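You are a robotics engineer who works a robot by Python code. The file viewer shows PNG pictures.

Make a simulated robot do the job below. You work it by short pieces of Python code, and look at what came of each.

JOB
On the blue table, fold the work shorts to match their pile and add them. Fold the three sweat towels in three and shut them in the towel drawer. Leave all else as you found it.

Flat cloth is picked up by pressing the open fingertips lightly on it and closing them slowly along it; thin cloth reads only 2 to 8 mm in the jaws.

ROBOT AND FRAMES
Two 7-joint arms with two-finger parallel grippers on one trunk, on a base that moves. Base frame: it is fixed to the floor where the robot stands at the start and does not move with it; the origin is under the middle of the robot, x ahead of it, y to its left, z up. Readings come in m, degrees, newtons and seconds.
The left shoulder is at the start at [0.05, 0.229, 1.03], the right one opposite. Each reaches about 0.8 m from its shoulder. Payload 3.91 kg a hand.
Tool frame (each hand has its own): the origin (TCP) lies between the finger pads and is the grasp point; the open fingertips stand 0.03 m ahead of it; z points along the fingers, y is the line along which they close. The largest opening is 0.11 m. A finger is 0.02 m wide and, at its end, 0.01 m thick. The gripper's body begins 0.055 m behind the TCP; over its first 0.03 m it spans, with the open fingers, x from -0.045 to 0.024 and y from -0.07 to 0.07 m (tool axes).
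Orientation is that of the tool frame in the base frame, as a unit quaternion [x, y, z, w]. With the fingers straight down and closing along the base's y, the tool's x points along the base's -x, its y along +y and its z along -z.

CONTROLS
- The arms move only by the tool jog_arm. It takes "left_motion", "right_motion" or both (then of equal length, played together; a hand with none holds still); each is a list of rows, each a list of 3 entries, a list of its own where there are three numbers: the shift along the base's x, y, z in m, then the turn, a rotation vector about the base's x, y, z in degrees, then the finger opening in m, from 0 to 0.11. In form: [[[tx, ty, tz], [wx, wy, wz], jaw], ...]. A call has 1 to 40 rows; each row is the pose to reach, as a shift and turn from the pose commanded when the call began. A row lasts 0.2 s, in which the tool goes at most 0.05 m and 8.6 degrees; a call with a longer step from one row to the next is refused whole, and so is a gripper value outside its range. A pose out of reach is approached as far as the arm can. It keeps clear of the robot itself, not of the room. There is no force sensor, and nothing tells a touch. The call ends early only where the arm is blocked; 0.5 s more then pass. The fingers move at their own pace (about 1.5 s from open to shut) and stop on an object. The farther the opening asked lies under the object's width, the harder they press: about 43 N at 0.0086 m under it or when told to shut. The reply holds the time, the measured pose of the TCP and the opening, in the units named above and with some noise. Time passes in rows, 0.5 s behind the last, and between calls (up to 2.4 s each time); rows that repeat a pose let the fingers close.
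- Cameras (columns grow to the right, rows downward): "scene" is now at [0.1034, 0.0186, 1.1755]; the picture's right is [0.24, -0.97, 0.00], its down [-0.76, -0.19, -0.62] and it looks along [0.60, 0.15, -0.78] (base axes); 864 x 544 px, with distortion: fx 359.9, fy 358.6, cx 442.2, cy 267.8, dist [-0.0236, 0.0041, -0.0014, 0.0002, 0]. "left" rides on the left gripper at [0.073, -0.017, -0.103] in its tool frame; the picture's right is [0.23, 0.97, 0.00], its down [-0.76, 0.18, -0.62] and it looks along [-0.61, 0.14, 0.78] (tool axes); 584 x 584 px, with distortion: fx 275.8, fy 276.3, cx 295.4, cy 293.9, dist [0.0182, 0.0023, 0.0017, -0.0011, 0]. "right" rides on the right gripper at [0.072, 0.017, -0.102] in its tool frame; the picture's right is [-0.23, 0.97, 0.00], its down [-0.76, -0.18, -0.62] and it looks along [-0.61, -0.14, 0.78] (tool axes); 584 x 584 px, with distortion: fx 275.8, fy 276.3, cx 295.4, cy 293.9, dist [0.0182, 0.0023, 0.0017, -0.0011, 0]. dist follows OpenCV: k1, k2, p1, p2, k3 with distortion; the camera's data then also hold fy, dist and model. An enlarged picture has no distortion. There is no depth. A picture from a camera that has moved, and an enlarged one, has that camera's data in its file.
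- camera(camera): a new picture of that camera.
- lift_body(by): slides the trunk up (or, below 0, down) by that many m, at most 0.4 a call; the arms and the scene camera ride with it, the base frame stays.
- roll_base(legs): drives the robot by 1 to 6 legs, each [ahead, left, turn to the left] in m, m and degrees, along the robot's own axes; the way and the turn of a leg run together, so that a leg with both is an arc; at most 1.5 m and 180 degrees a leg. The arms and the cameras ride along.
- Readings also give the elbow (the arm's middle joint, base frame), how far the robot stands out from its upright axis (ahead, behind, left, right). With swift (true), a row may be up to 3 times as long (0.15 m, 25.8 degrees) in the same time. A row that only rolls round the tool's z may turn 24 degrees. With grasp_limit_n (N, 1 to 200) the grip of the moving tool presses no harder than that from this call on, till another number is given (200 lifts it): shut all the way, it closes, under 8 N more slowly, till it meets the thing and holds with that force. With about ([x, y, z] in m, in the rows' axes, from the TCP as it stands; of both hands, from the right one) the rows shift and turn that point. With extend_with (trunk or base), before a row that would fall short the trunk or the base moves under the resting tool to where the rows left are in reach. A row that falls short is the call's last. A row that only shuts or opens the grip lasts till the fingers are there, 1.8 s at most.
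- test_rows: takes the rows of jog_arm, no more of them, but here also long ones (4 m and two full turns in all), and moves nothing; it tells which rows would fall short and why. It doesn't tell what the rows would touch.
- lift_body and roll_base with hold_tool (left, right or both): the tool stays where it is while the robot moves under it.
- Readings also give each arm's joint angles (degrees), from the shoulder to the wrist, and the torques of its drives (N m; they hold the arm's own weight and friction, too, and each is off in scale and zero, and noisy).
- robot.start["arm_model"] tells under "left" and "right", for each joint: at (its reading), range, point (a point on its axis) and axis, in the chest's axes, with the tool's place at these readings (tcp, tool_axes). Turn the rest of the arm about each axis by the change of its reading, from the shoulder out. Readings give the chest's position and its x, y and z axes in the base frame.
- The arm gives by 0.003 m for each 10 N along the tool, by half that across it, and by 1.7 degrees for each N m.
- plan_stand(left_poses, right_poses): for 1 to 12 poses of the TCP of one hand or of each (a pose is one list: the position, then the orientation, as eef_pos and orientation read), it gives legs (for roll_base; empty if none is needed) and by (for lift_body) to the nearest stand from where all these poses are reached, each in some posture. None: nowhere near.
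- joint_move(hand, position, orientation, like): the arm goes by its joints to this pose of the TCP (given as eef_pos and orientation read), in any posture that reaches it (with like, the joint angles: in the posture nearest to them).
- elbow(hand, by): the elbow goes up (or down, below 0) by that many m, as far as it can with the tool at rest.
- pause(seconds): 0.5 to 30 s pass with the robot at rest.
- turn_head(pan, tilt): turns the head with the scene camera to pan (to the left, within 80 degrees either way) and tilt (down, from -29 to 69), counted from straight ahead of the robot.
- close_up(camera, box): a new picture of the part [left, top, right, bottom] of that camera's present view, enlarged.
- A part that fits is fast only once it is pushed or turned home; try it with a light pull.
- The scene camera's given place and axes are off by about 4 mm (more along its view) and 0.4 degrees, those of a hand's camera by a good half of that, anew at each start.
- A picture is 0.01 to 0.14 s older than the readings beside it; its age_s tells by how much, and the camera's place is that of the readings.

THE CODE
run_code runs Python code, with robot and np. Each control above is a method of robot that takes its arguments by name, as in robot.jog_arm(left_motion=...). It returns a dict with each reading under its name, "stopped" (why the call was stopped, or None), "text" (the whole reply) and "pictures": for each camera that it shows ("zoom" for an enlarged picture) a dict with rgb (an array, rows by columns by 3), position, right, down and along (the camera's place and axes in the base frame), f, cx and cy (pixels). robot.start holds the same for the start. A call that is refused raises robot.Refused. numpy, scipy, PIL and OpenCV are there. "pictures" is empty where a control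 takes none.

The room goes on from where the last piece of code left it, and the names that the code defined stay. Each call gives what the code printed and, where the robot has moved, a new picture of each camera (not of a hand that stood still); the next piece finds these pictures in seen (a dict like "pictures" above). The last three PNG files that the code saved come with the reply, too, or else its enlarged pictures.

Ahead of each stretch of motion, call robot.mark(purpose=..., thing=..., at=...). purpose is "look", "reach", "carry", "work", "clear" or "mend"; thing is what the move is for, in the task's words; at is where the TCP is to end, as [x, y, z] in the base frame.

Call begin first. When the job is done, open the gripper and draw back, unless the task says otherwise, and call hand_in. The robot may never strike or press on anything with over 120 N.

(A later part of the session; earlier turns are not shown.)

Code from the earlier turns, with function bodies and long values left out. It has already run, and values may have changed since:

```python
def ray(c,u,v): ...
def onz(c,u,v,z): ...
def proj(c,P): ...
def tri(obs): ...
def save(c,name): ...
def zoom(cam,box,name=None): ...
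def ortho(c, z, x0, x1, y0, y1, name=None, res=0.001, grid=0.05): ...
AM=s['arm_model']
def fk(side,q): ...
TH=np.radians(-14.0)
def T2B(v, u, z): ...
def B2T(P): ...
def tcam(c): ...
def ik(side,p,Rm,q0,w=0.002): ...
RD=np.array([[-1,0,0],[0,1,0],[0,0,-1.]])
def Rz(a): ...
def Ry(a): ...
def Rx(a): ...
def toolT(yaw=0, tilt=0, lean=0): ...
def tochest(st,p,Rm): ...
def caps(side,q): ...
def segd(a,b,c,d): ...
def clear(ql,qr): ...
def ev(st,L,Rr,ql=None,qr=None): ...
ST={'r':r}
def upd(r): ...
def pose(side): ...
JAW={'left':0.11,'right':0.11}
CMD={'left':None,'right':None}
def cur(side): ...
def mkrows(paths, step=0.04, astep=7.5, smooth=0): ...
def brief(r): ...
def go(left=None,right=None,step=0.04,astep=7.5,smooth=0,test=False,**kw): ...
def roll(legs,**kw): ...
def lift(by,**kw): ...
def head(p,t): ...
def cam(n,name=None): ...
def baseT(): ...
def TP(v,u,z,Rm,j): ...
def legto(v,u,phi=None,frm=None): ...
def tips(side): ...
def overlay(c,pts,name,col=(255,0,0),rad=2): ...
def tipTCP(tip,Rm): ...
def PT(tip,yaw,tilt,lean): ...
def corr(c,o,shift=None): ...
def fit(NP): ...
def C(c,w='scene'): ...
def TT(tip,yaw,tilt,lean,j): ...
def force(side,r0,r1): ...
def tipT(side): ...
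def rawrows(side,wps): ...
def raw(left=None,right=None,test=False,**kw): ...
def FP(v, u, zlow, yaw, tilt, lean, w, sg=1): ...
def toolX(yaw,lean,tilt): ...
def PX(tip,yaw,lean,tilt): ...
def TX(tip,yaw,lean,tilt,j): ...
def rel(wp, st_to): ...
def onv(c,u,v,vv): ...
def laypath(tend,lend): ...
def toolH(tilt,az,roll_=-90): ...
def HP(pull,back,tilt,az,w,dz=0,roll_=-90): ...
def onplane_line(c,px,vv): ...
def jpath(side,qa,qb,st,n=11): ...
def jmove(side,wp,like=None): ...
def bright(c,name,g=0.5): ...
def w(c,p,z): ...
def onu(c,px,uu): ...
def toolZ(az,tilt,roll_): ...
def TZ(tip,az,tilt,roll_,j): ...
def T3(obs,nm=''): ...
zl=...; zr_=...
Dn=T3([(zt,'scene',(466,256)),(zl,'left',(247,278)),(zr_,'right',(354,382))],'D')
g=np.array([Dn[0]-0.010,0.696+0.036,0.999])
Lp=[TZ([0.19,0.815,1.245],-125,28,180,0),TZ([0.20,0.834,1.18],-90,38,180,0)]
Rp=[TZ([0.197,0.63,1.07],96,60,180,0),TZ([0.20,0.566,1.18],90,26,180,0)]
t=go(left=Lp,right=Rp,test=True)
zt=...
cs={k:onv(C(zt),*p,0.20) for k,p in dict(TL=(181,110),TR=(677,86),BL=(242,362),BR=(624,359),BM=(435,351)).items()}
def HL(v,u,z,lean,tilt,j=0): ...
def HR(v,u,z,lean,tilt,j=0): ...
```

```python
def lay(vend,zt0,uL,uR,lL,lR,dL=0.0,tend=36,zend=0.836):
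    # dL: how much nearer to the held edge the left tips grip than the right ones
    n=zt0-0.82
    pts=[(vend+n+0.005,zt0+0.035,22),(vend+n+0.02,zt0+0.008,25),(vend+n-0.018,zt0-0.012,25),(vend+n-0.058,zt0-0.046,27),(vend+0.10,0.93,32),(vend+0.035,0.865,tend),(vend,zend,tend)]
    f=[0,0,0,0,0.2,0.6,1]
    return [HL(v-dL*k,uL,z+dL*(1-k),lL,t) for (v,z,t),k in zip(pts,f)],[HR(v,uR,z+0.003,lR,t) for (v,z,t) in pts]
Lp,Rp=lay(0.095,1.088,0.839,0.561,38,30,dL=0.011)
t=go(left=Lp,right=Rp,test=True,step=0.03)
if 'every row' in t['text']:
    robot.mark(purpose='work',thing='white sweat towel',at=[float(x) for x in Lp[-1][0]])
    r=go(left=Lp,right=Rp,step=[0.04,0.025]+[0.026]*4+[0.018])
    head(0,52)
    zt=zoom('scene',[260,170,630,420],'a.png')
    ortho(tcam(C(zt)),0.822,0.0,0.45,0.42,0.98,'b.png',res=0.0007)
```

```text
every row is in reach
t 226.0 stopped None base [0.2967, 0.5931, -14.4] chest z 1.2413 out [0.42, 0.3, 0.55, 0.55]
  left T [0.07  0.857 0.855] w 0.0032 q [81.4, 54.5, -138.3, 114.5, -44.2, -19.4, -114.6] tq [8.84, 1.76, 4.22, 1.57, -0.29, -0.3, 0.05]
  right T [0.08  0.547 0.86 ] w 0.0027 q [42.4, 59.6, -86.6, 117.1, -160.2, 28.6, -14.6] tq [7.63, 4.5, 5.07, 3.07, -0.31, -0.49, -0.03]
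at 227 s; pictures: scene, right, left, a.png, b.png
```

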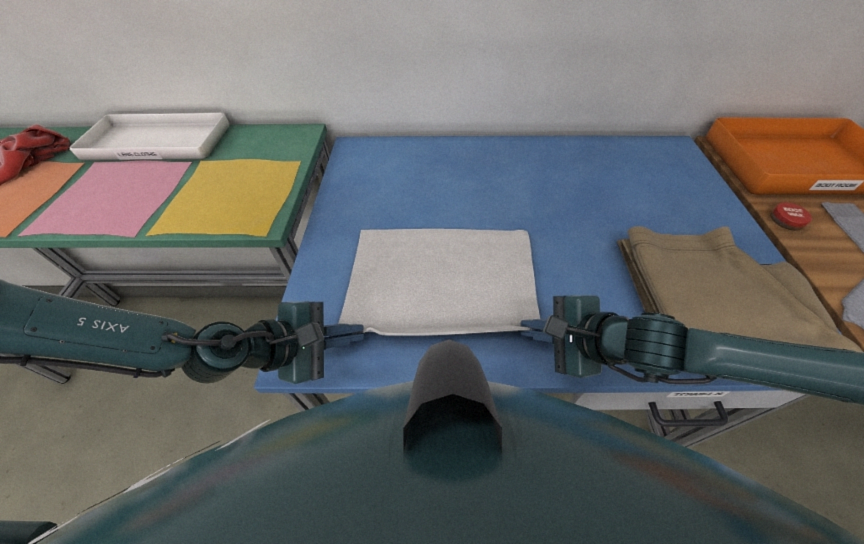

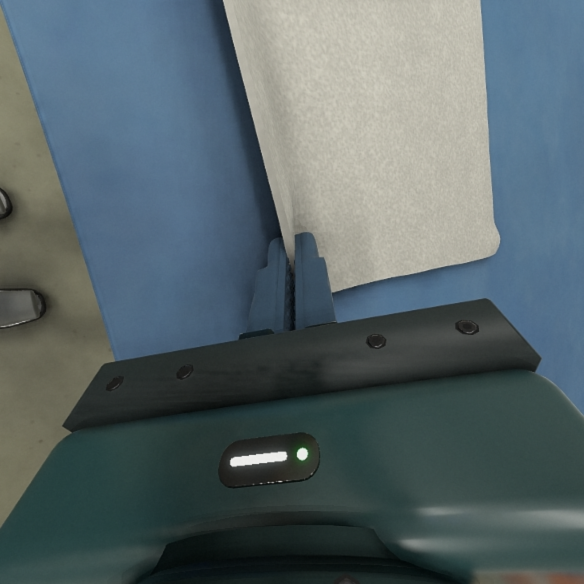

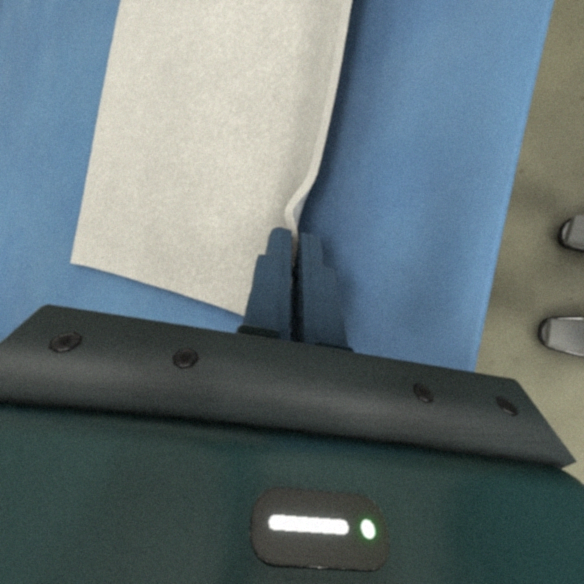

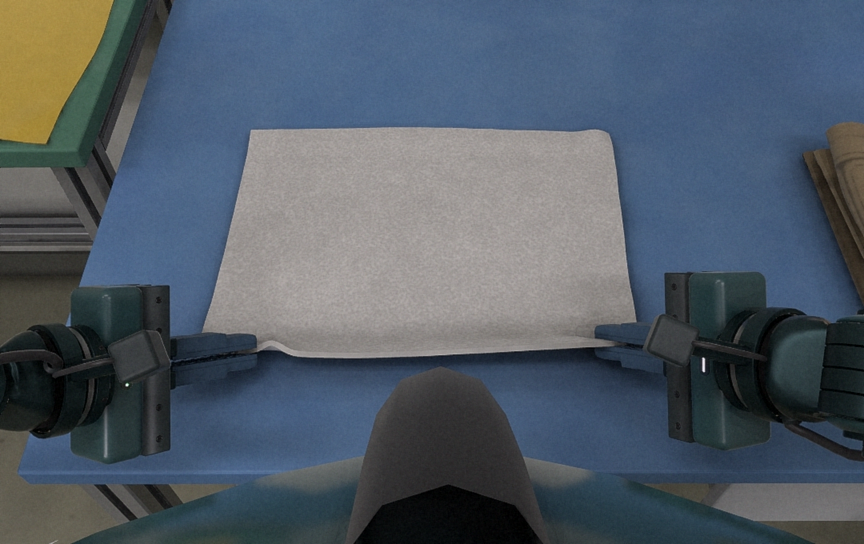

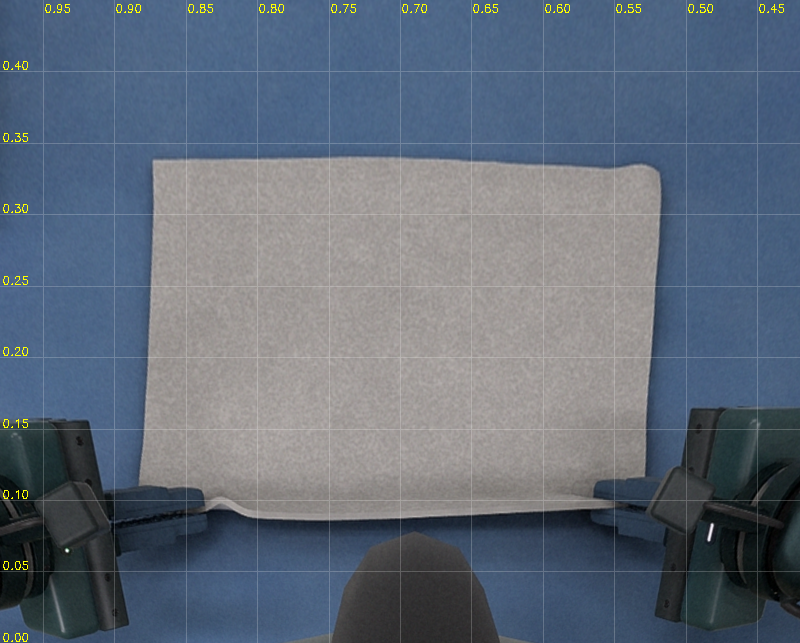

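```python
print(baseT(),tipT('left'),tipT('right'),JAW)
brief(ST['r'])
zt=zoom('scene',[260,170,630,420],'a.png')
zc=zoom('scene',[490,210,560,260],'b.png');zc2=zoom('right',[440,190,540,290],'c.png')
```

```text
[-0.315  0.698 -0.4  ] [0.084 0.839 0.836] [0.095 0.562 0.839] {'left': 0, 'right': 0}
t 227.2 stopped None base [0.2967, 0.5931, -14.4] chest z 1.2413 out [0.42, 0.3, 0.55, 0.55]
  left T [0.07  0.858 0.855] w 0.0032 q [81.4, 54.4, -138.3, 114.5, -44.3, -19.4, -114.5] tq [9.37, 1.23, 3.97, 2.1, -0.21, -0.39, 0.04]
  right T [0.08  0.547 0.86 ] w 0.0027 q [42.5, 59.6, -86.6, 117.1, -160.1, 28.7, -14.6] tq [7.69, 4.02, 5.14, 2.7, -0.26, -0.58, -0.07]
at 227 s; pictures: a.png, b.png, c.png
```

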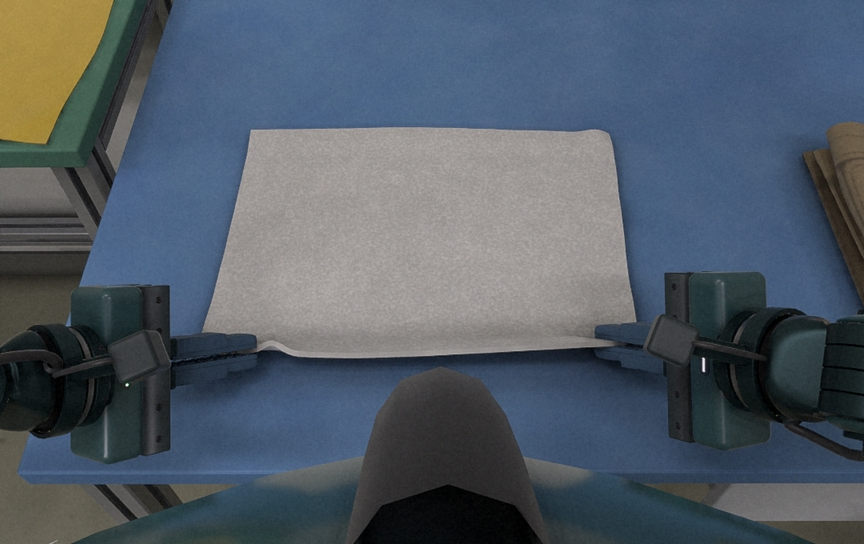

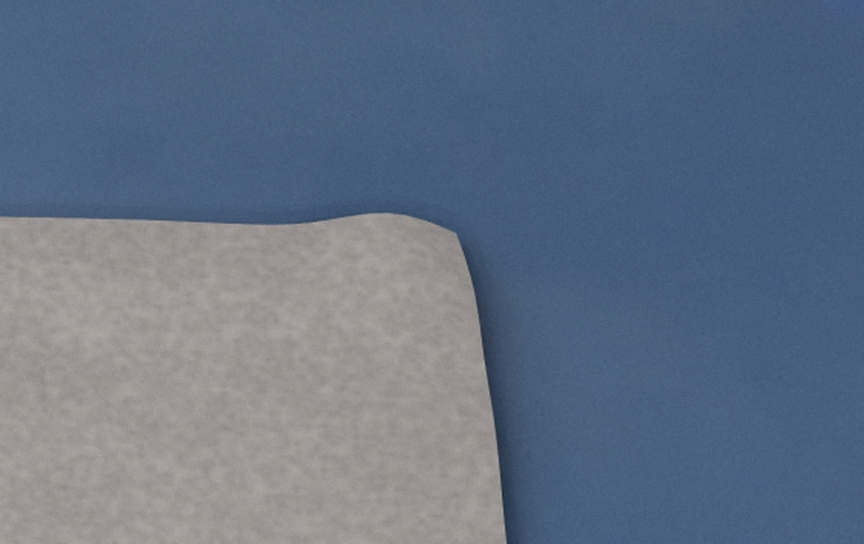

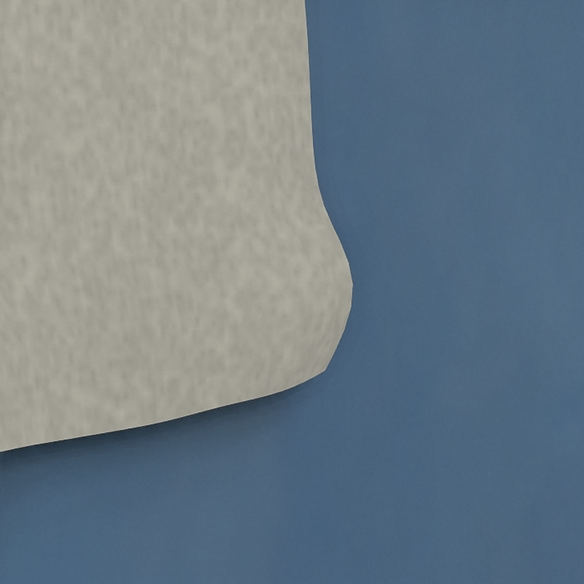

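```python
def VP(v,u,z,w,tilt=12,lean=0): return TT([v,u,z],0,tilt,lean,w)[:1]+(None,w) if False else TP(*(lambda Rm:(*tipTCP([v,u,z],Rm),Rm))(Rx(lean)@Ry(-tilt)@Rz(180)@RD),w)
Lrel=[HL(0.084,0.839,0.839,38,36,0.018),HL(0.078,0.843,0.844,38,35,0.03),HL(0.066,0.858,0.858,38,32,0.036),HL(0.066,0.872,0.885,34,24,0.04)]
Rrel=[HR(0.095,0.561,0.842,30,36,0.018),HR(0.088,0.557,0.847,30,35,0.03),HR(0.072,0.544,0.864,30,31,0.036),HR(0.07,0.532,0.889,28,23,0.04)]
Lh=VP(0.195,0.862,0.862,0.046);Rh=VP(0.195,0.541,0.866,0.046)
Lm=TX([0.12,0.875,0.895],125,-18,14,0.044);Rm_=TX([0.12,0.53,0.898],-125,15,14,0.044)
t=go(left=Lrel+[Lm,Lh],right=Rrel+[Rm_,Rh],test=True,step=0.03,astep=8.3)
b=baseT();st=(b[0],b[1],b[2],1.2413)
for sd,wp,q in(('left',Lh,[70,40,-90,80,-85,70,35]),('right',Rh,[70,40,-90,80,-85,70,35])):
    print(ik(sd,*tochest(st,B2T(wp[0]),Rz(14)@wp[1]),q))
```

```text
every row is in reach
(array([  71.71 ,   37.625,  -94.669,   92.979, -116.646,   69.226,   61.742]), np.float64(1.306489298799043e-05), np.float64(0.00835330078668782))
(array([  72.415,   35.406,  -94.821,   92.149, -116.206,   69.872,   62.102]), np.float64(1.268558914727732e-05), np.float64(0.008197556768587463))
at 227 s; pictures: scene
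```

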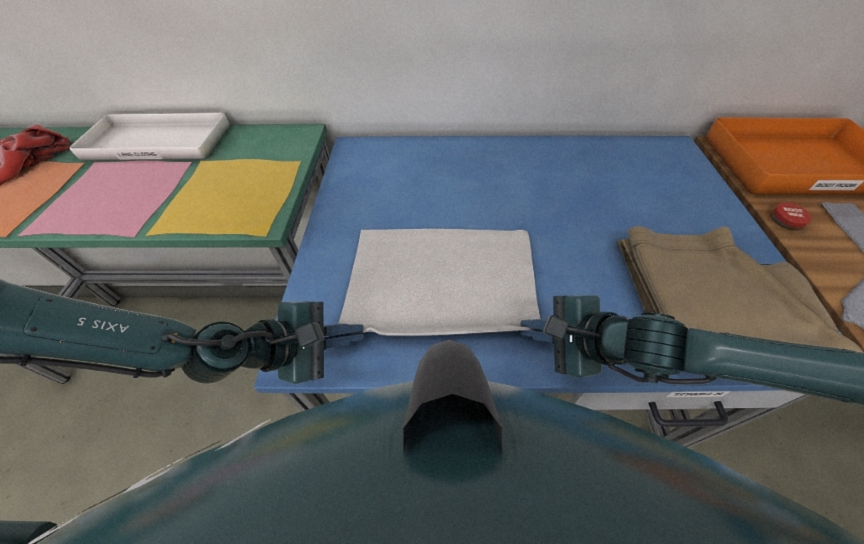

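```python
robot.mark(purpose='clear',thing='white sweat towel',at=[float(x) for x in Lrel[-1][0]])
Lrel=[HL(0.084,0.839,0.838,38,36,0.014),HL(0.083,0.839,0.841,38,36,0.026)]+Lrel[1:]
Rrel=[HR(0.095,0.561,0.841,30,36,0.014),HR(0.094,0.561,0.844,30,36,0.026)]+Rrel[1:]
Lrel[-1]=HL(0.066,0.872,0.885,35,25,0.04);Rrel[-1]=HR(0.07,0.532,0.889,28,24,0.04)
r=raw(left=Lrel,right=Rrel)
if not r['stopped']:
    robot.mark(purpose='reach',thing='white sweat towel',at=[float(x) for x in Lh[0]])
    r=go(left=[Lm,Lh],right=[Rm_,Rh],step=0.035,astep=8.3,smooth=1)
    zt=zoom('scene',[260,170,630,420],'a.png')
    ortho(tcam(C(zt)),0.822,0.0,0.45,0.42,0.98,'b.png',res=0.0007)
```

```text
t 229.1 stopped None base [0.2967, 0.5932, -14.4] chest z 1.2422 out [0.41, 0.3, 0.57, 0.57]
  left T [0.056 0.889 0.907] w 0.0399 q [100.0, 62.6, -146.3, 123.2, 21.1, -10.2, -169.4] tq [8.92, -1.25, 4.07, 1.81, -0.01, 0.4, 0.08]
  right T [0.059 0.518 0.914] w 0.0401 q [53.9, 68.2, -87.7, 125.4, -127.5, 37.4, -30.5] tq [7.07, 3.18, 5.48, 1.82, -0.19, -0.65, 0.05]
t 232.7 stopped None base [0.2967, 0.5931, -14.4] chest z 1.2402 out [0.58, 0.3, 0.46, 0.46]
  left T [0.188 0.862 0.891] w 0.0456 q [90.0, 33.0, -120.7, 93.4, 75.1, -54.3, -111.3] tq [14.16, 0.95, 5.33, -0.25, -0.13, 0.06, 0.01]
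  right T [0.189 0.542 0.895] w 0.0451 q [59.1, 34.5, -75.9, 92.1, -124.8, 79.8, 56.0] tq [12.75, 1.38, 5.94, 1.7, -0.2, -0.19, -0.08]
at 233 s; pictures: scene, right, left, a.png, b.png
```

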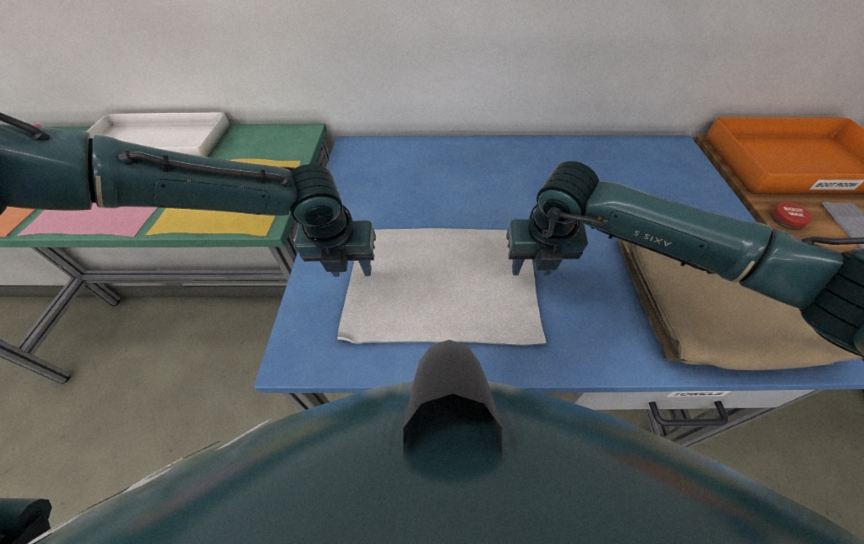

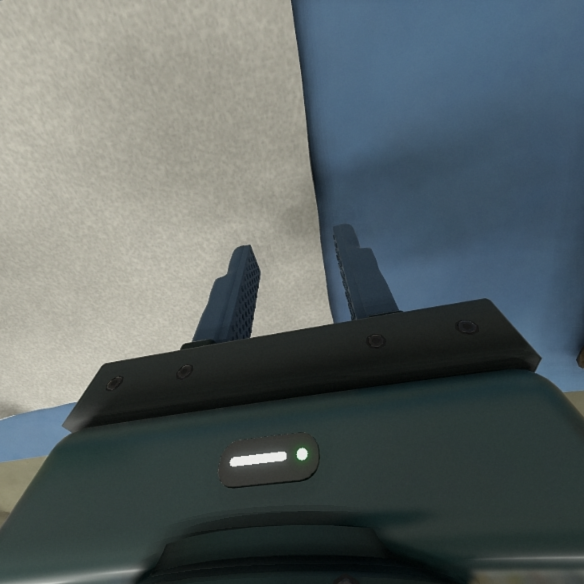

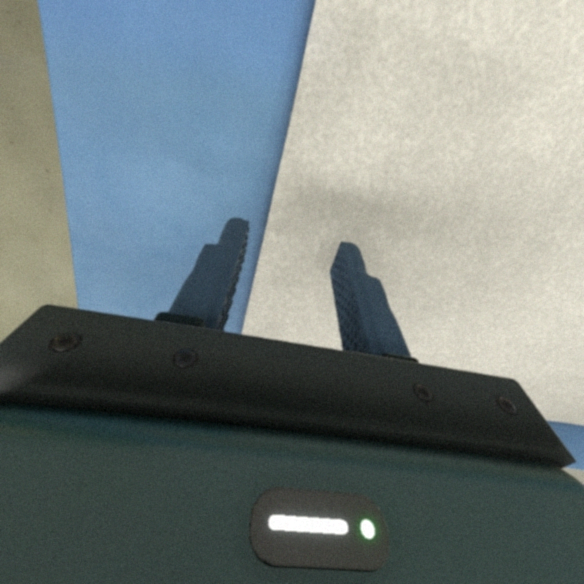

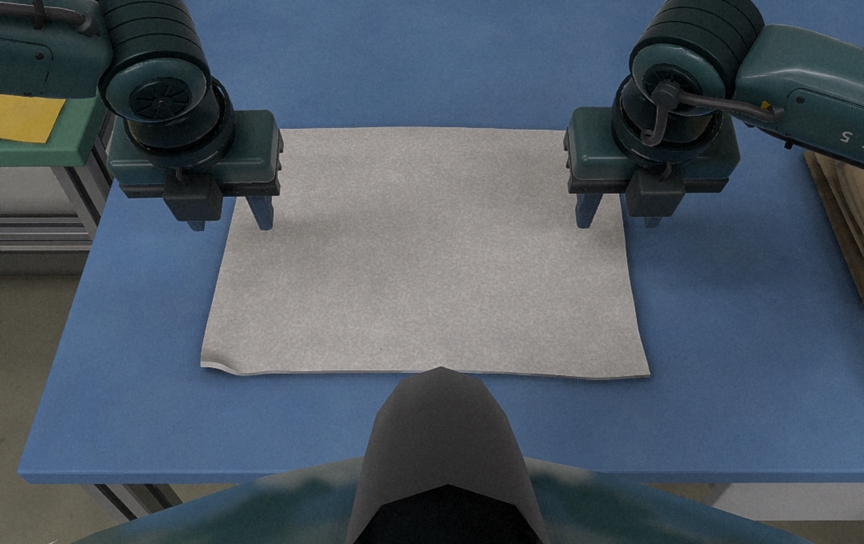

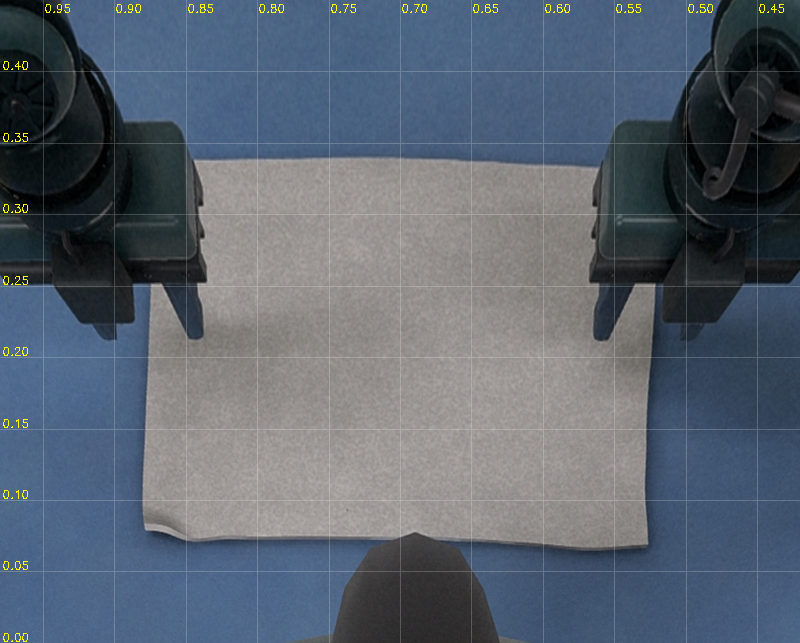

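```python
Lc=C(cam('left'),'left');Rc=C(cam('right'),'right')
def edge_pts(c,rows,z=0.821):
    im=c['rgb'].astype(float);out=[]
    for rr in rows:
        blue=(im[rr-2:rr+3,:,2]-im[rr-2:rr+3,:,0]).mean(0)>18
        idx=[i for i in range(150,450) if blue[i]!=blue[i+1]]
        out.append([B2T(onz(c,i+.5,rr,z))[:2].round(3) for i in idx])
    return out
print(edge_pts(Lc,[150,190]),edge_pts(Rc,[150,190]))
eL,eR=0.876,0.523
r0=ST['r']
Lp=[VP(0.207,eL-0.020,0.835,0.046,12,-3),VP(0.207,eL-0.020,0.818,0.046,12,-3)]
Rp=[VP(0.203,eR+0.020,0.839,0.046,12,3),VP(0.203,eR+0.020,0.821,0.046,12,3)]
r=go(left=Lp,right=Rp,step=[0.025,0.009])
for sd,p in(('left',Lp),('right',Rp)): print(sd,tipT(sd),pose(sd)[0]-p[-1][0],force(sd,r0,r))
```

```text
[[array([0.238, 0.876])], [array([0.215, 0.877])]] [[array([0.243, 0.523])], [array([0.219, 0.524])]]
t 234.1 stopped None base [0.2967, 0.5931, -14.5] chest z 1.241 out [0.59, 0.3, 0.44, 0.45]
  left T [0.201 0.857 0.852] w 0.0456 q [84.6, 30.2, -120.8, 85.4, 75.8, -48.1, -114.6] tq [10.32, 0.25, 2.9, -0.91, -0.08, 0.26, 0.02]
  right T [0.197 0.542 0.854] w 0.0451 q [55.2, 33.1, -76.2, 85.7, -125.9, 71.9, 52.9] tq [9.24, 1.08, 3.77, 1.22, -0.02, -0.39, -0.02]
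left [0.207 0.856 0.823] [ 0.    -0.     0.005] [-2.8  1.3 11.2]
right [0.203 0.544 0.825] [0.    0.001 0.004] [-1.4 -1.8  8.2]
at 234 s; pictures: scene, right, left
```

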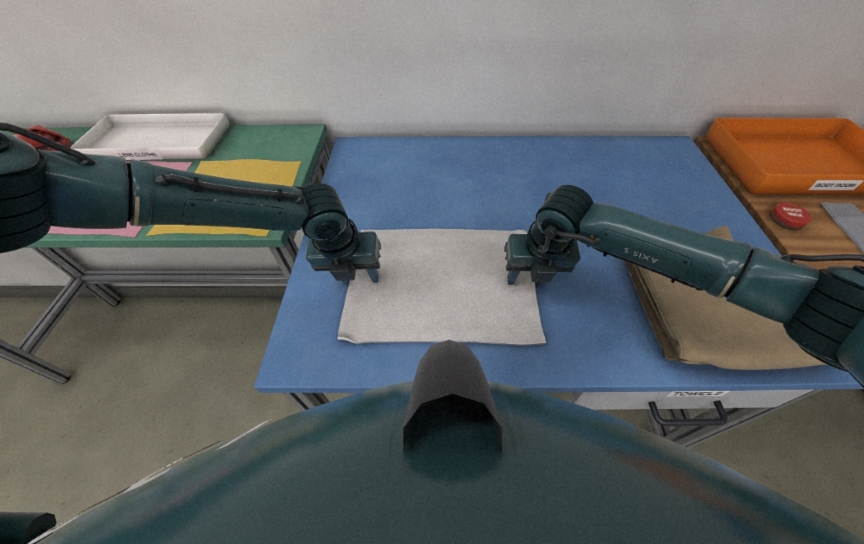

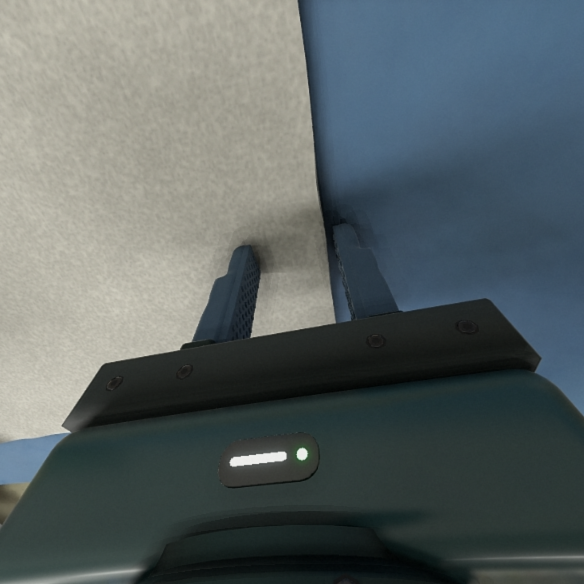

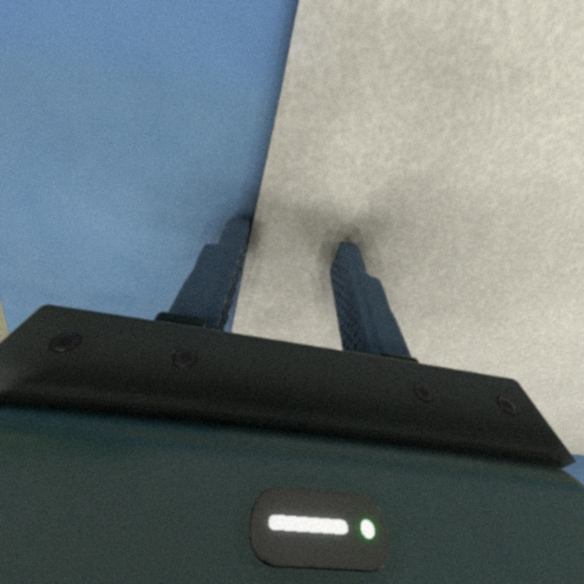

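```python
robot.mark(purpose='work',thing='white sweat towel',at=[float(x) for x in T2B(0.2,0.70,0.86)])
n=6
Lp=[VP(0.207,eL-0.020-0.020*k/n,0.819,0.046*(1-k/n),12,-3) for k in range(1,n+1)]
Rp=[VP(0.203,eR+0.020+0.020*k/n,0.821,0.046*(1-k/n),12,2) for k in range(1,n+1)]
r=raw(left=Lp+Lp[-1:]*2,right=Rp+Rp[-1:]*2)
zt=zoom('scene',[260,170,630,420],'a.png')
```

```text
t 235.7 stopped None base [0.2967, 0.5931, -14.5] chest z 1.241 out [0.59, 0.3, 0.43, 0.44]
  left T [0.201 0.838 0.853] w 0.0048 q [84.1, 27.7, -120.2, 84.8, 75.0, -48.9, -112.4] tq [10.59, -0.31, 3.38, 0.45, 0.27, 0.26, -0.02]
  right T [0.198 0.562 0.855] w 0.0084 q [55.9, 29.8, -76.9, 84.5, -127.2, 73.7, 54.7] tq [8.84, -0.69, 3.03, 1.35, 0.31, -0.26, -0.05]
at 236 s; pictures: scene, right, left, a.png
```

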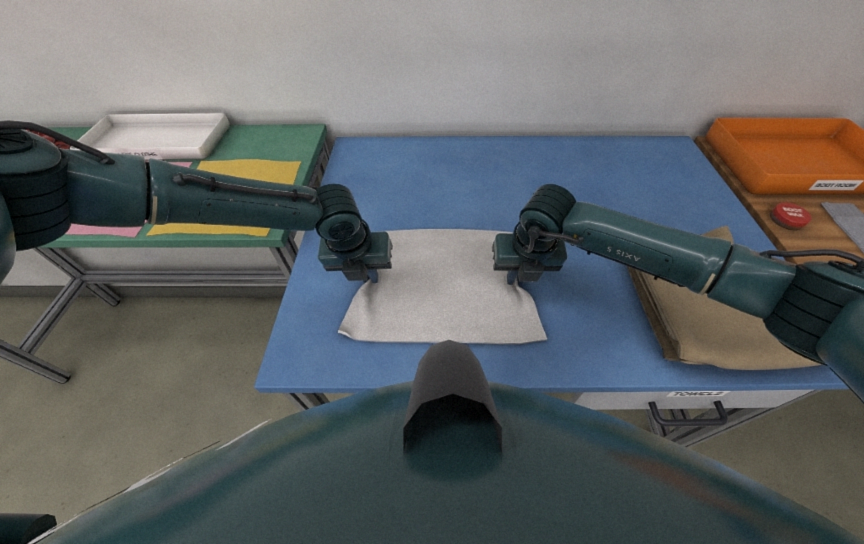

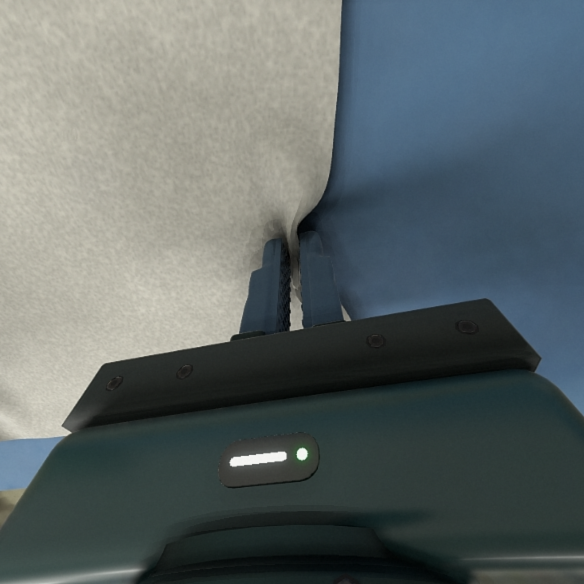

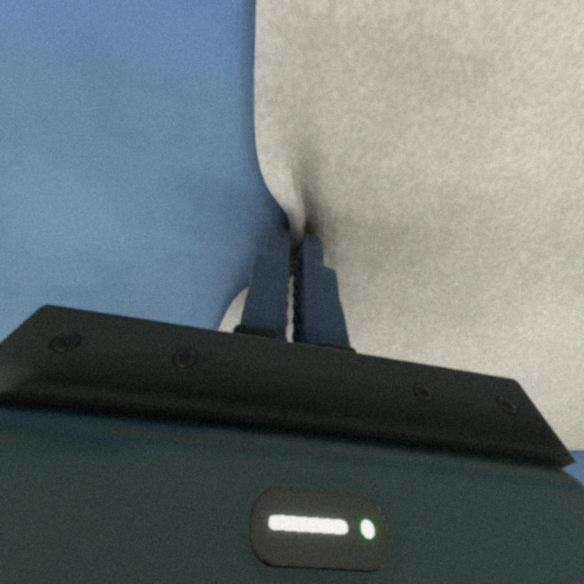

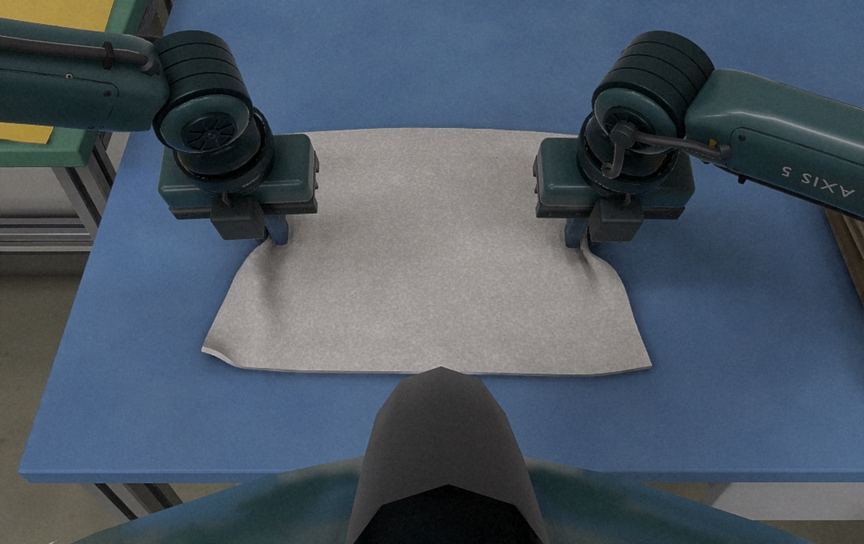

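```python
Lp=[VP(0.207,0.826,0.86,0,12,-3),VP(0.206,0.80,0.893,0,12,0),VP(0.205,0.76,0.902,0,12,3),VP(0.204,0.72,0.885,0,12,3),VP(0.203,0.695,0.855,0,12,0),VP(0.203,0.69,0.836,0,12,0)]
Rp=[VP(0.203,0.563,0.826,0,12,l) for l in (8,15,22,28,30,30)]
t=go(left=Lp,right=Rp,test=True,step=0.02)
if 'every row' in t['text']:
    r=go(left=Lp[:4],right=Rp[:4],step=0.02,smooth=1)
    zt=zoom('scene',[260,170,630,420],'a.png')
```

```text
every row is in reach
t 238.1 stopped None base [0.2967, 0.5932, -14.4] chest z 1.2418 out [0.59, 0.3, 0.33, 0.48]
  left T [0.197 0.719 0.914] w 0.0042 q [88.7, 9.3, -115.2, 79.2, 80.1, -64.2, -104.5] tq [15.0, 0.69, 5.41, -0.44, -0.23, 0.03, -0.01]
  right T [0.197 0.549 0.855] w 0.0042 q [47.7, 39.6, -67.6, 84.2, -105.2, 53.6, 37.1] tq [10.22, 2.65, 4.32, 1.2, 0.03, -0.3, 0.05]
at 238 s; pictures: scene, right, left, a.png
```

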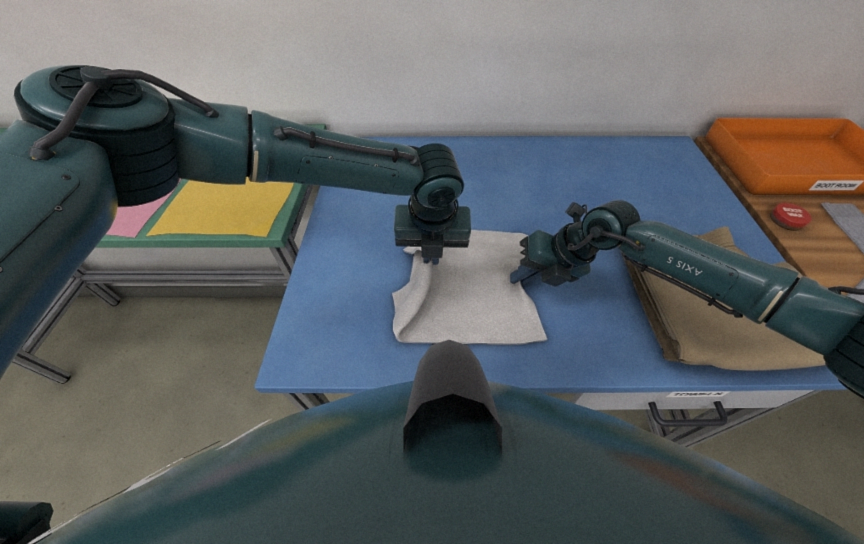

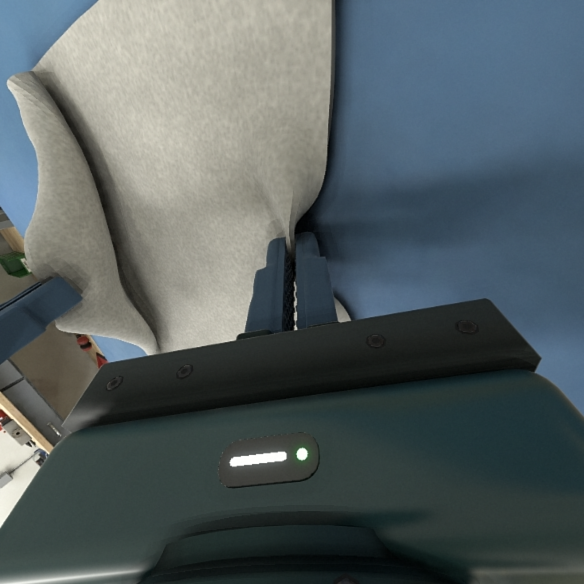

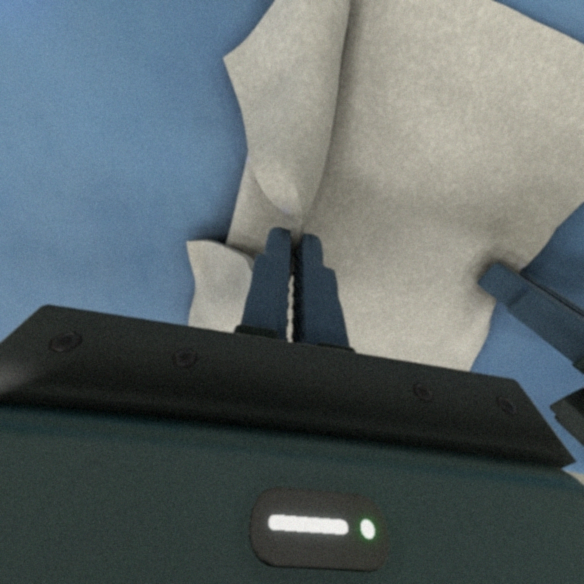

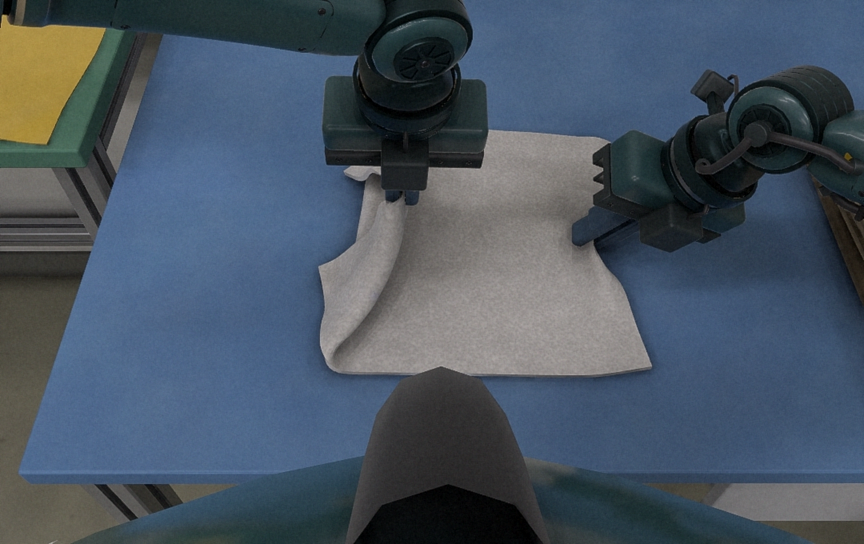

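```python
robot.mark(purpose='mend',thing='white sweat towel',at=[float(x) for x in T2B(0.207,0.86,0.86)])
Lp=[VP(0.205,0.765,0.905,0,12,0),VP(0.206,0.81,0.89,0,12,-3),VP(0.207,0.835,0.855,0,12,-3),VP(0.207,0.840,0.826,0,12,-3)]
Rp=[VP(0.203,0.563,0.826,0,12,l) for l in (22,14,7,2)]
r=go(left=Lp,right=Rp,step=0.025,smooth=1)
zt=zoom('scene',[260,170,630,420],'a.png')
```

```text
t 240.1 stopped None base [0.2967, 0.5932, -14.4] chest z 1.2415 out [0.59, 0.3, 0.44, 0.44]
  left T [0.201 0.842 0.857] w 0.0042 q [84.2, 28.8, -119.4, 85.6, 74.9, -49.7, -113.0] tq [12.8, 0.91, 4.34, 0.38, -0.1, 0.19, 0.04]
  right T [0.197 0.562 0.856] w 0.004 q [56.7, 30.1, -77.9, 84.9, -126.5, 73.3, 55.5] tq [11.49, 0.88, 5.21, 1.41, -0.27, -0.09, -0.02]
at 240 s; pictures: scene, right, left, a.png
```

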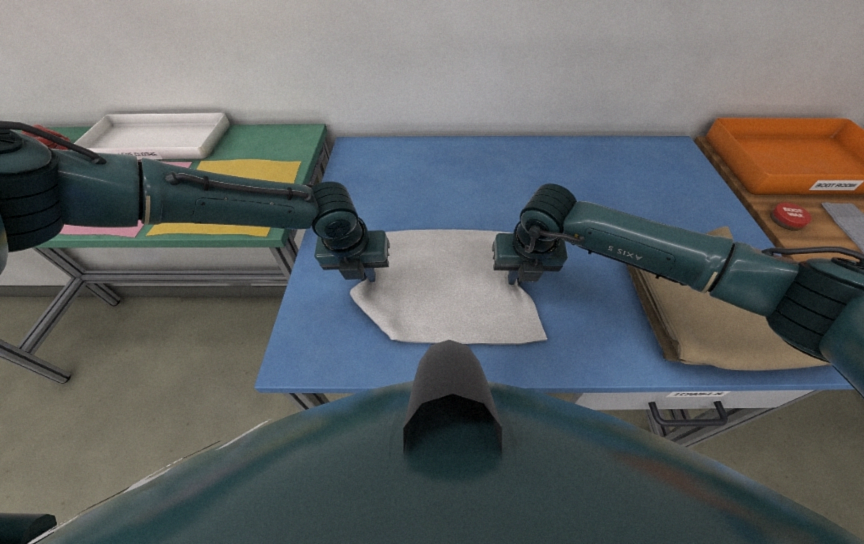

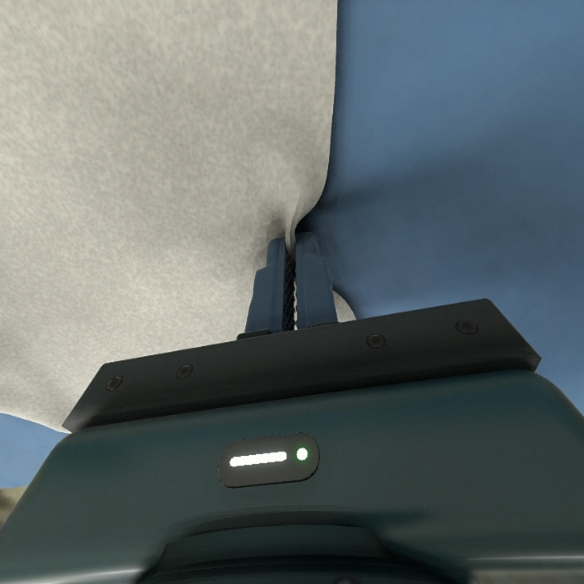

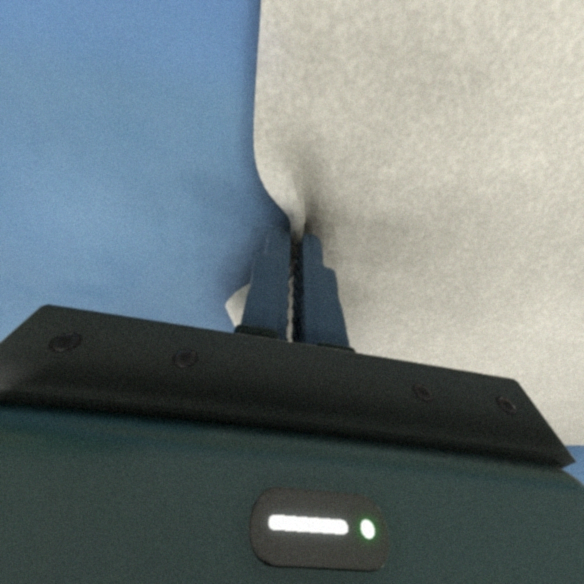

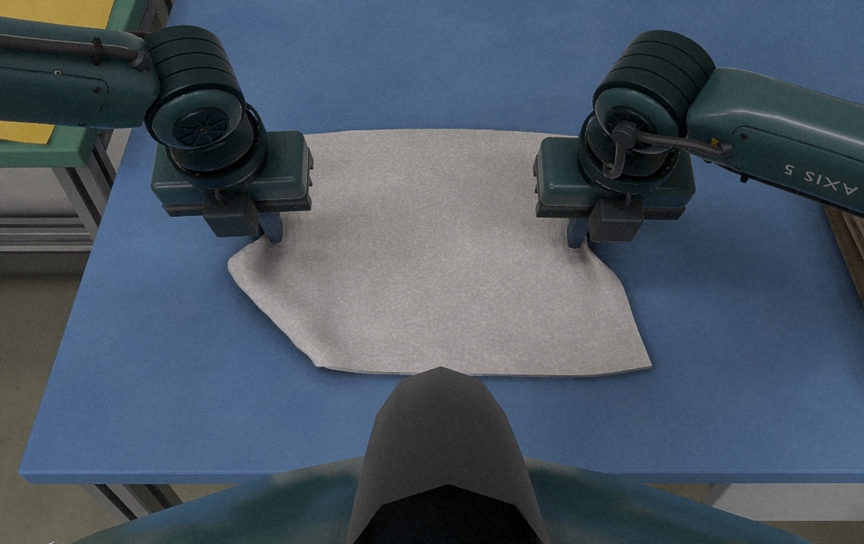

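```python
import inspect
c=cam('scene'); 
print(baseT(), tipT('left'), tipT('right'))
from PIL import Image
Image.fromarray(c['rgb']).save('s.png')
```

```text
[-0.315  0.698 -0.4  ] [0.207 0.841 0.827] [0.203 0.563 0.827]
at 240 s; pictures: s.png
```

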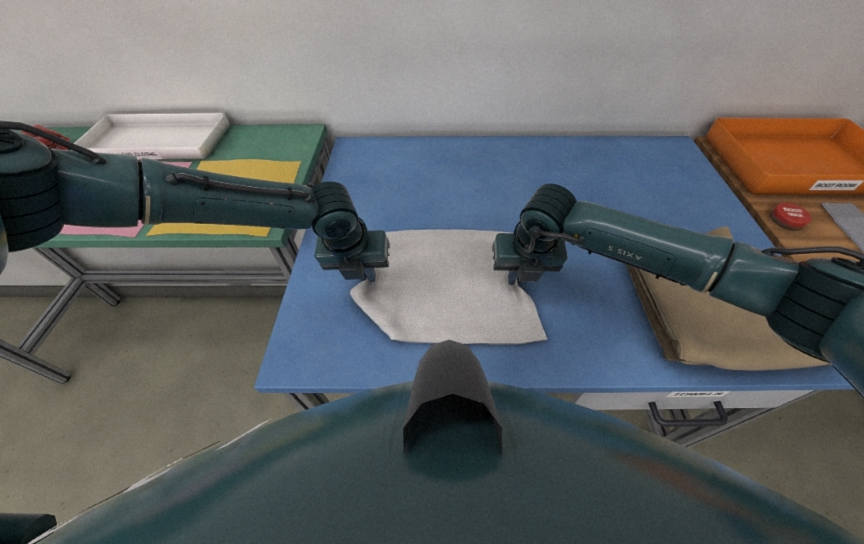

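```python
cl=cam('left');cr=cam('right')
Image.fromarray(np.hstack([cl['rgb'],cr['rgb']])).save('a.png')
z=zoom('scene',[290,190,600,380],'b.png')
ortho(tcam(C(c)),0.82,-0.02,0.45,0.42,1.0,'c.png',res=0.0007)
```

```text
at 240 s; pictures: a.png, b.png, c.png
```

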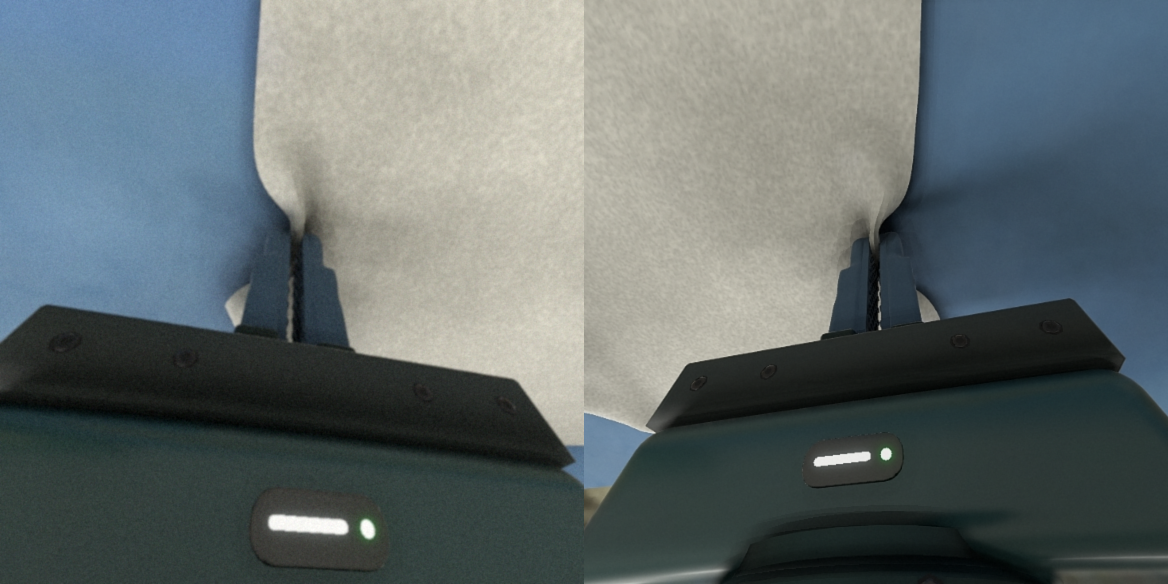

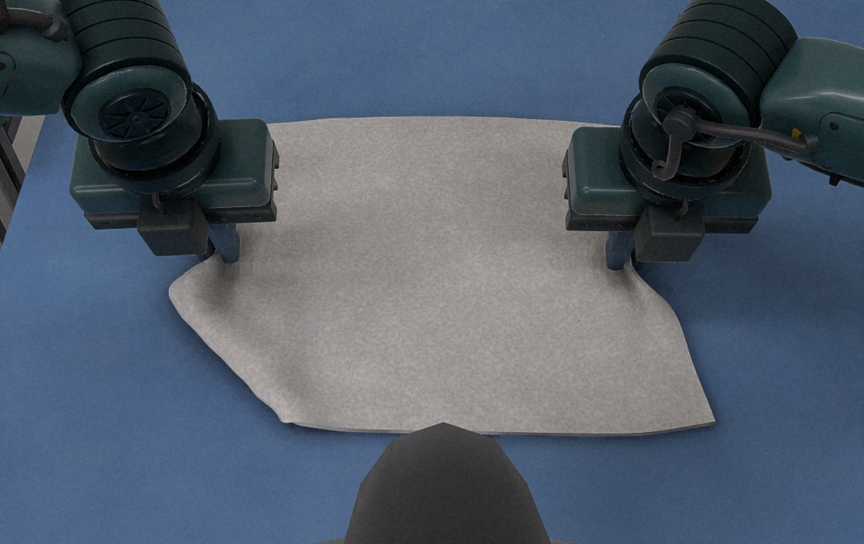

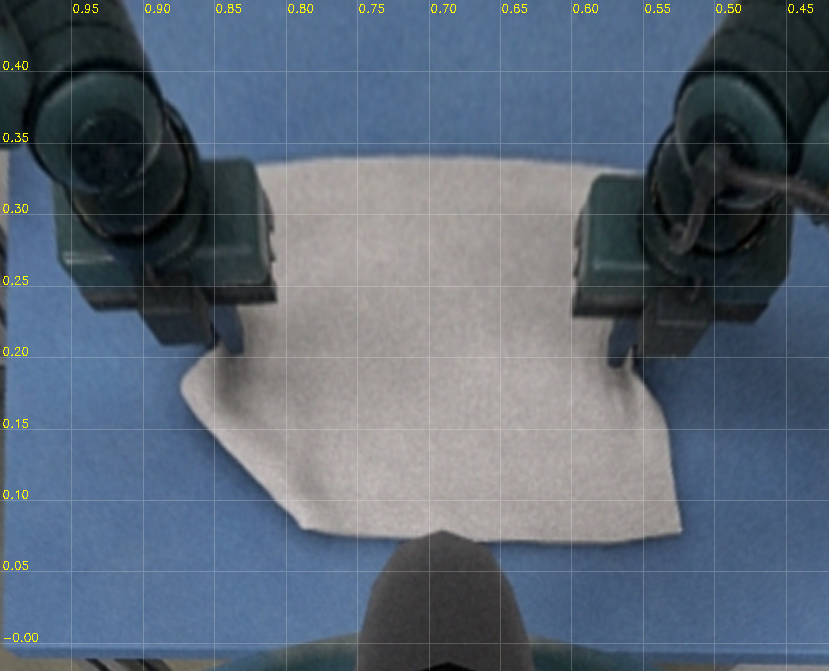

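```python
print(AM['left']['range'],AM['right']['range'])
r=ST['r'];print({k:r[k] for k in r if k not in('pictures','text')})
def toT(wp):
    p,Rm,j=wp;return B2T(p),Rz(-np.degrees(TH))@Rm
def multi(side,st,wp,n=25,seed=0):
    rs=np.random.RandomState(seed);lo,hi=np.array(AM[side]['range']).T;out=[]
    p,Rm=tochest(st,*toT(wp))
    for i in range(n):
        q,e,a=ik(side,p,Rm,lo+(hi-lo)*rs.uniform(.15,.85,7),w=0.0005)
        if e<0.002 and a<1:
            out.append((round(min(np.min(q-lo),np.min(hi-q))),q.round(),fk(side,q)[2][3].round(2)))
    out.sort(key=lambda x:-x[0]);return out
def chain(side,seq,q0,pr=True):
    # seq: list of (stand, wp)
    lo,hi=np.array(AM[side]['range']).T;q=np.array(q0,float);o=[]
    for st,wp in seq:
        p,Rm=tochest(st,*toT(wp))
        for _ in range(2): q,e,a=ik(side,p,Rm,q)
        o.append(q)
        if pr: print(side,q.round(),'e',round(e,3),round(a,1),'margin',round(min(np.min(q-lo),np.min(hi-q))),'elbow',fk(side,q)[2][3].round(2))
    return o
S1=(-0.29,0.74,-50,1.241)
for x in multi('left',S1,TT([0.315,0.545,0.822],0,-8,0,0.04))[:8]: print(x)
print()
for x in multi('right',S1,VP(0.09,0.55,0.822,0.04,8,0))[:8]: print(x)
```

```text
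[[-66.0, 170.0], [-23.0, 147.0], [-147.0, 147.0], [2.0, 144.0], [-164.0, 164.0], [-115.0, 115.0], [-172.0, 172.0]] [[-66.0, 170.0], [-23.0, 147.0], [-147.0, 147.0], [2.0, 144.0], [-164.0, 164.0], [-115.0, 115.0], [-172.0, 172.0]]
{'stopped': None, 't': 240.1, 'left_eef_pos': [0.8327, 0.6086, 0.8566], 'left_orientation': [0.987, -0.119, 0.102, 0.036], 'left_grip_width': 0.0042, 'left_joint angles': [84.2, 28.8, -119.4, 85.6, 74.9, -49.7, -113.0], 'left_joint torques': [12.8, 0.91, 4.34, 0.38, -0.1, 0.19, 0.04], 'left_elbow': [0.7062, 0.8641, 1.203], 'right_eef_pos': [0.7613, 0.3379, 0.8563], 'right_orientation': [0.986, -0.126, 0.106, -0.007], 'right_grip_width': 0.004, 'right_joint angles': [56.7, 30.1, -77.9, 84.9, -126.5, 73.3, 55.5], 'right_joint torques': [11.49, 0.88, 5.21, 1.41, -0.27, -0.09, -0.02], 'right_elbow': [0.4809, 0.1671, 1.0919], "left joints allow a turn about the tool's z of": [60.0, -300.0], "right joints allow a turn about the tool's z of": [140.0, -240.0], 'trunk travel left (down, up)': [-0.461, 0.042], 'robot x, y, heading': [0.2967, 0.5932, -14.4], 'stands out': [0.59, 0.3, 0.44, 0.44], 'chest position': [0.2972, 0.5946, 1.2415], 'chest axes': [[0.9679, -0.2512, 0.0007], [0.2512, 0.9679, 0.0001], [-0.0007, 0.0001, 1.0]], 'head pan, tilt': [0.0, 52.0]}
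(45, array([  74.,   40., -102.,   54.,  -79.,   68., -118.]), array([ 0.29,  0.41, -0.07]))
(44, array([  74.,   40., -103.,   54.,  -79.,   68., -118.]), array([ 0.29,  0.41, -0.07]))
(44, array([  71.,   40.,  -96.,   54.,  -84.,   71., -118.]), array([ 0.29,  0.41, -0.08]))
(41, array([ 66.,  40., -85.,  54.,  89., -74.,  62.]), array([ 0.28,  0.41, -0.1 ]))
(36, array([  60.,   39.,  -71.,   54., -101.,   79., -118.]), array([ 0.27,  0.41, -0.12]))
(34, array([  58.,   38.,  -66.,   54., -105.,   81., -119.]), array([ 0.27,  0.41, -0.13]))
(30, array([ 53.,  36., -56.,  54.,  68., -85.,  60.]), array([ 0.27,  0.4 , -0.15]))
(28, array([  81.,   37., -119.,   54.,  -66.,   62., -120.]), array([ 0.3 ,  0.4 , -0.05]))

(11, array([  61.,  -12.,  -94.,   66., -122.,   74.,   33.]), array([ 0.31, -0.14, -0.15]))
(10, array([  52.,  -13.,  -82.,   66.,   46.,  -82., -153.]), array([ 0.29, -0.14, -0.18]))
(10, array([  66.,  -13., -101.,   66., -114.,   70.,   35.]), array([ 0.32, -0.14, -0.12]))
(9, array([  72.,  -14., -109.,   66., -106.,   64.,   38.]), array([ 0.33, -0.13, -0.1 ]))
(9, array([  44.,  -14.,  -71.,   66.,   34.,  -87., -160.]), array([ 0.26, -0.13, -0.21]))
(8, array([  42.,  -15.,  -69.,   66., -149.,   88.,   19.]), array([ 0.25, -0.13, -0.21]))
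(8, array([  73.,  -15., -111.,   66., -104.,   63.,   38.]), array([ 0.33, -0.13, -0.09]))
(6, array([  79.,  -17., -118.,   66.,  -96.,   57.,   39.]), array([ 0.33, -0.12, -0.07]))
at 240 s; pictures: none, as the robot has not moved
```

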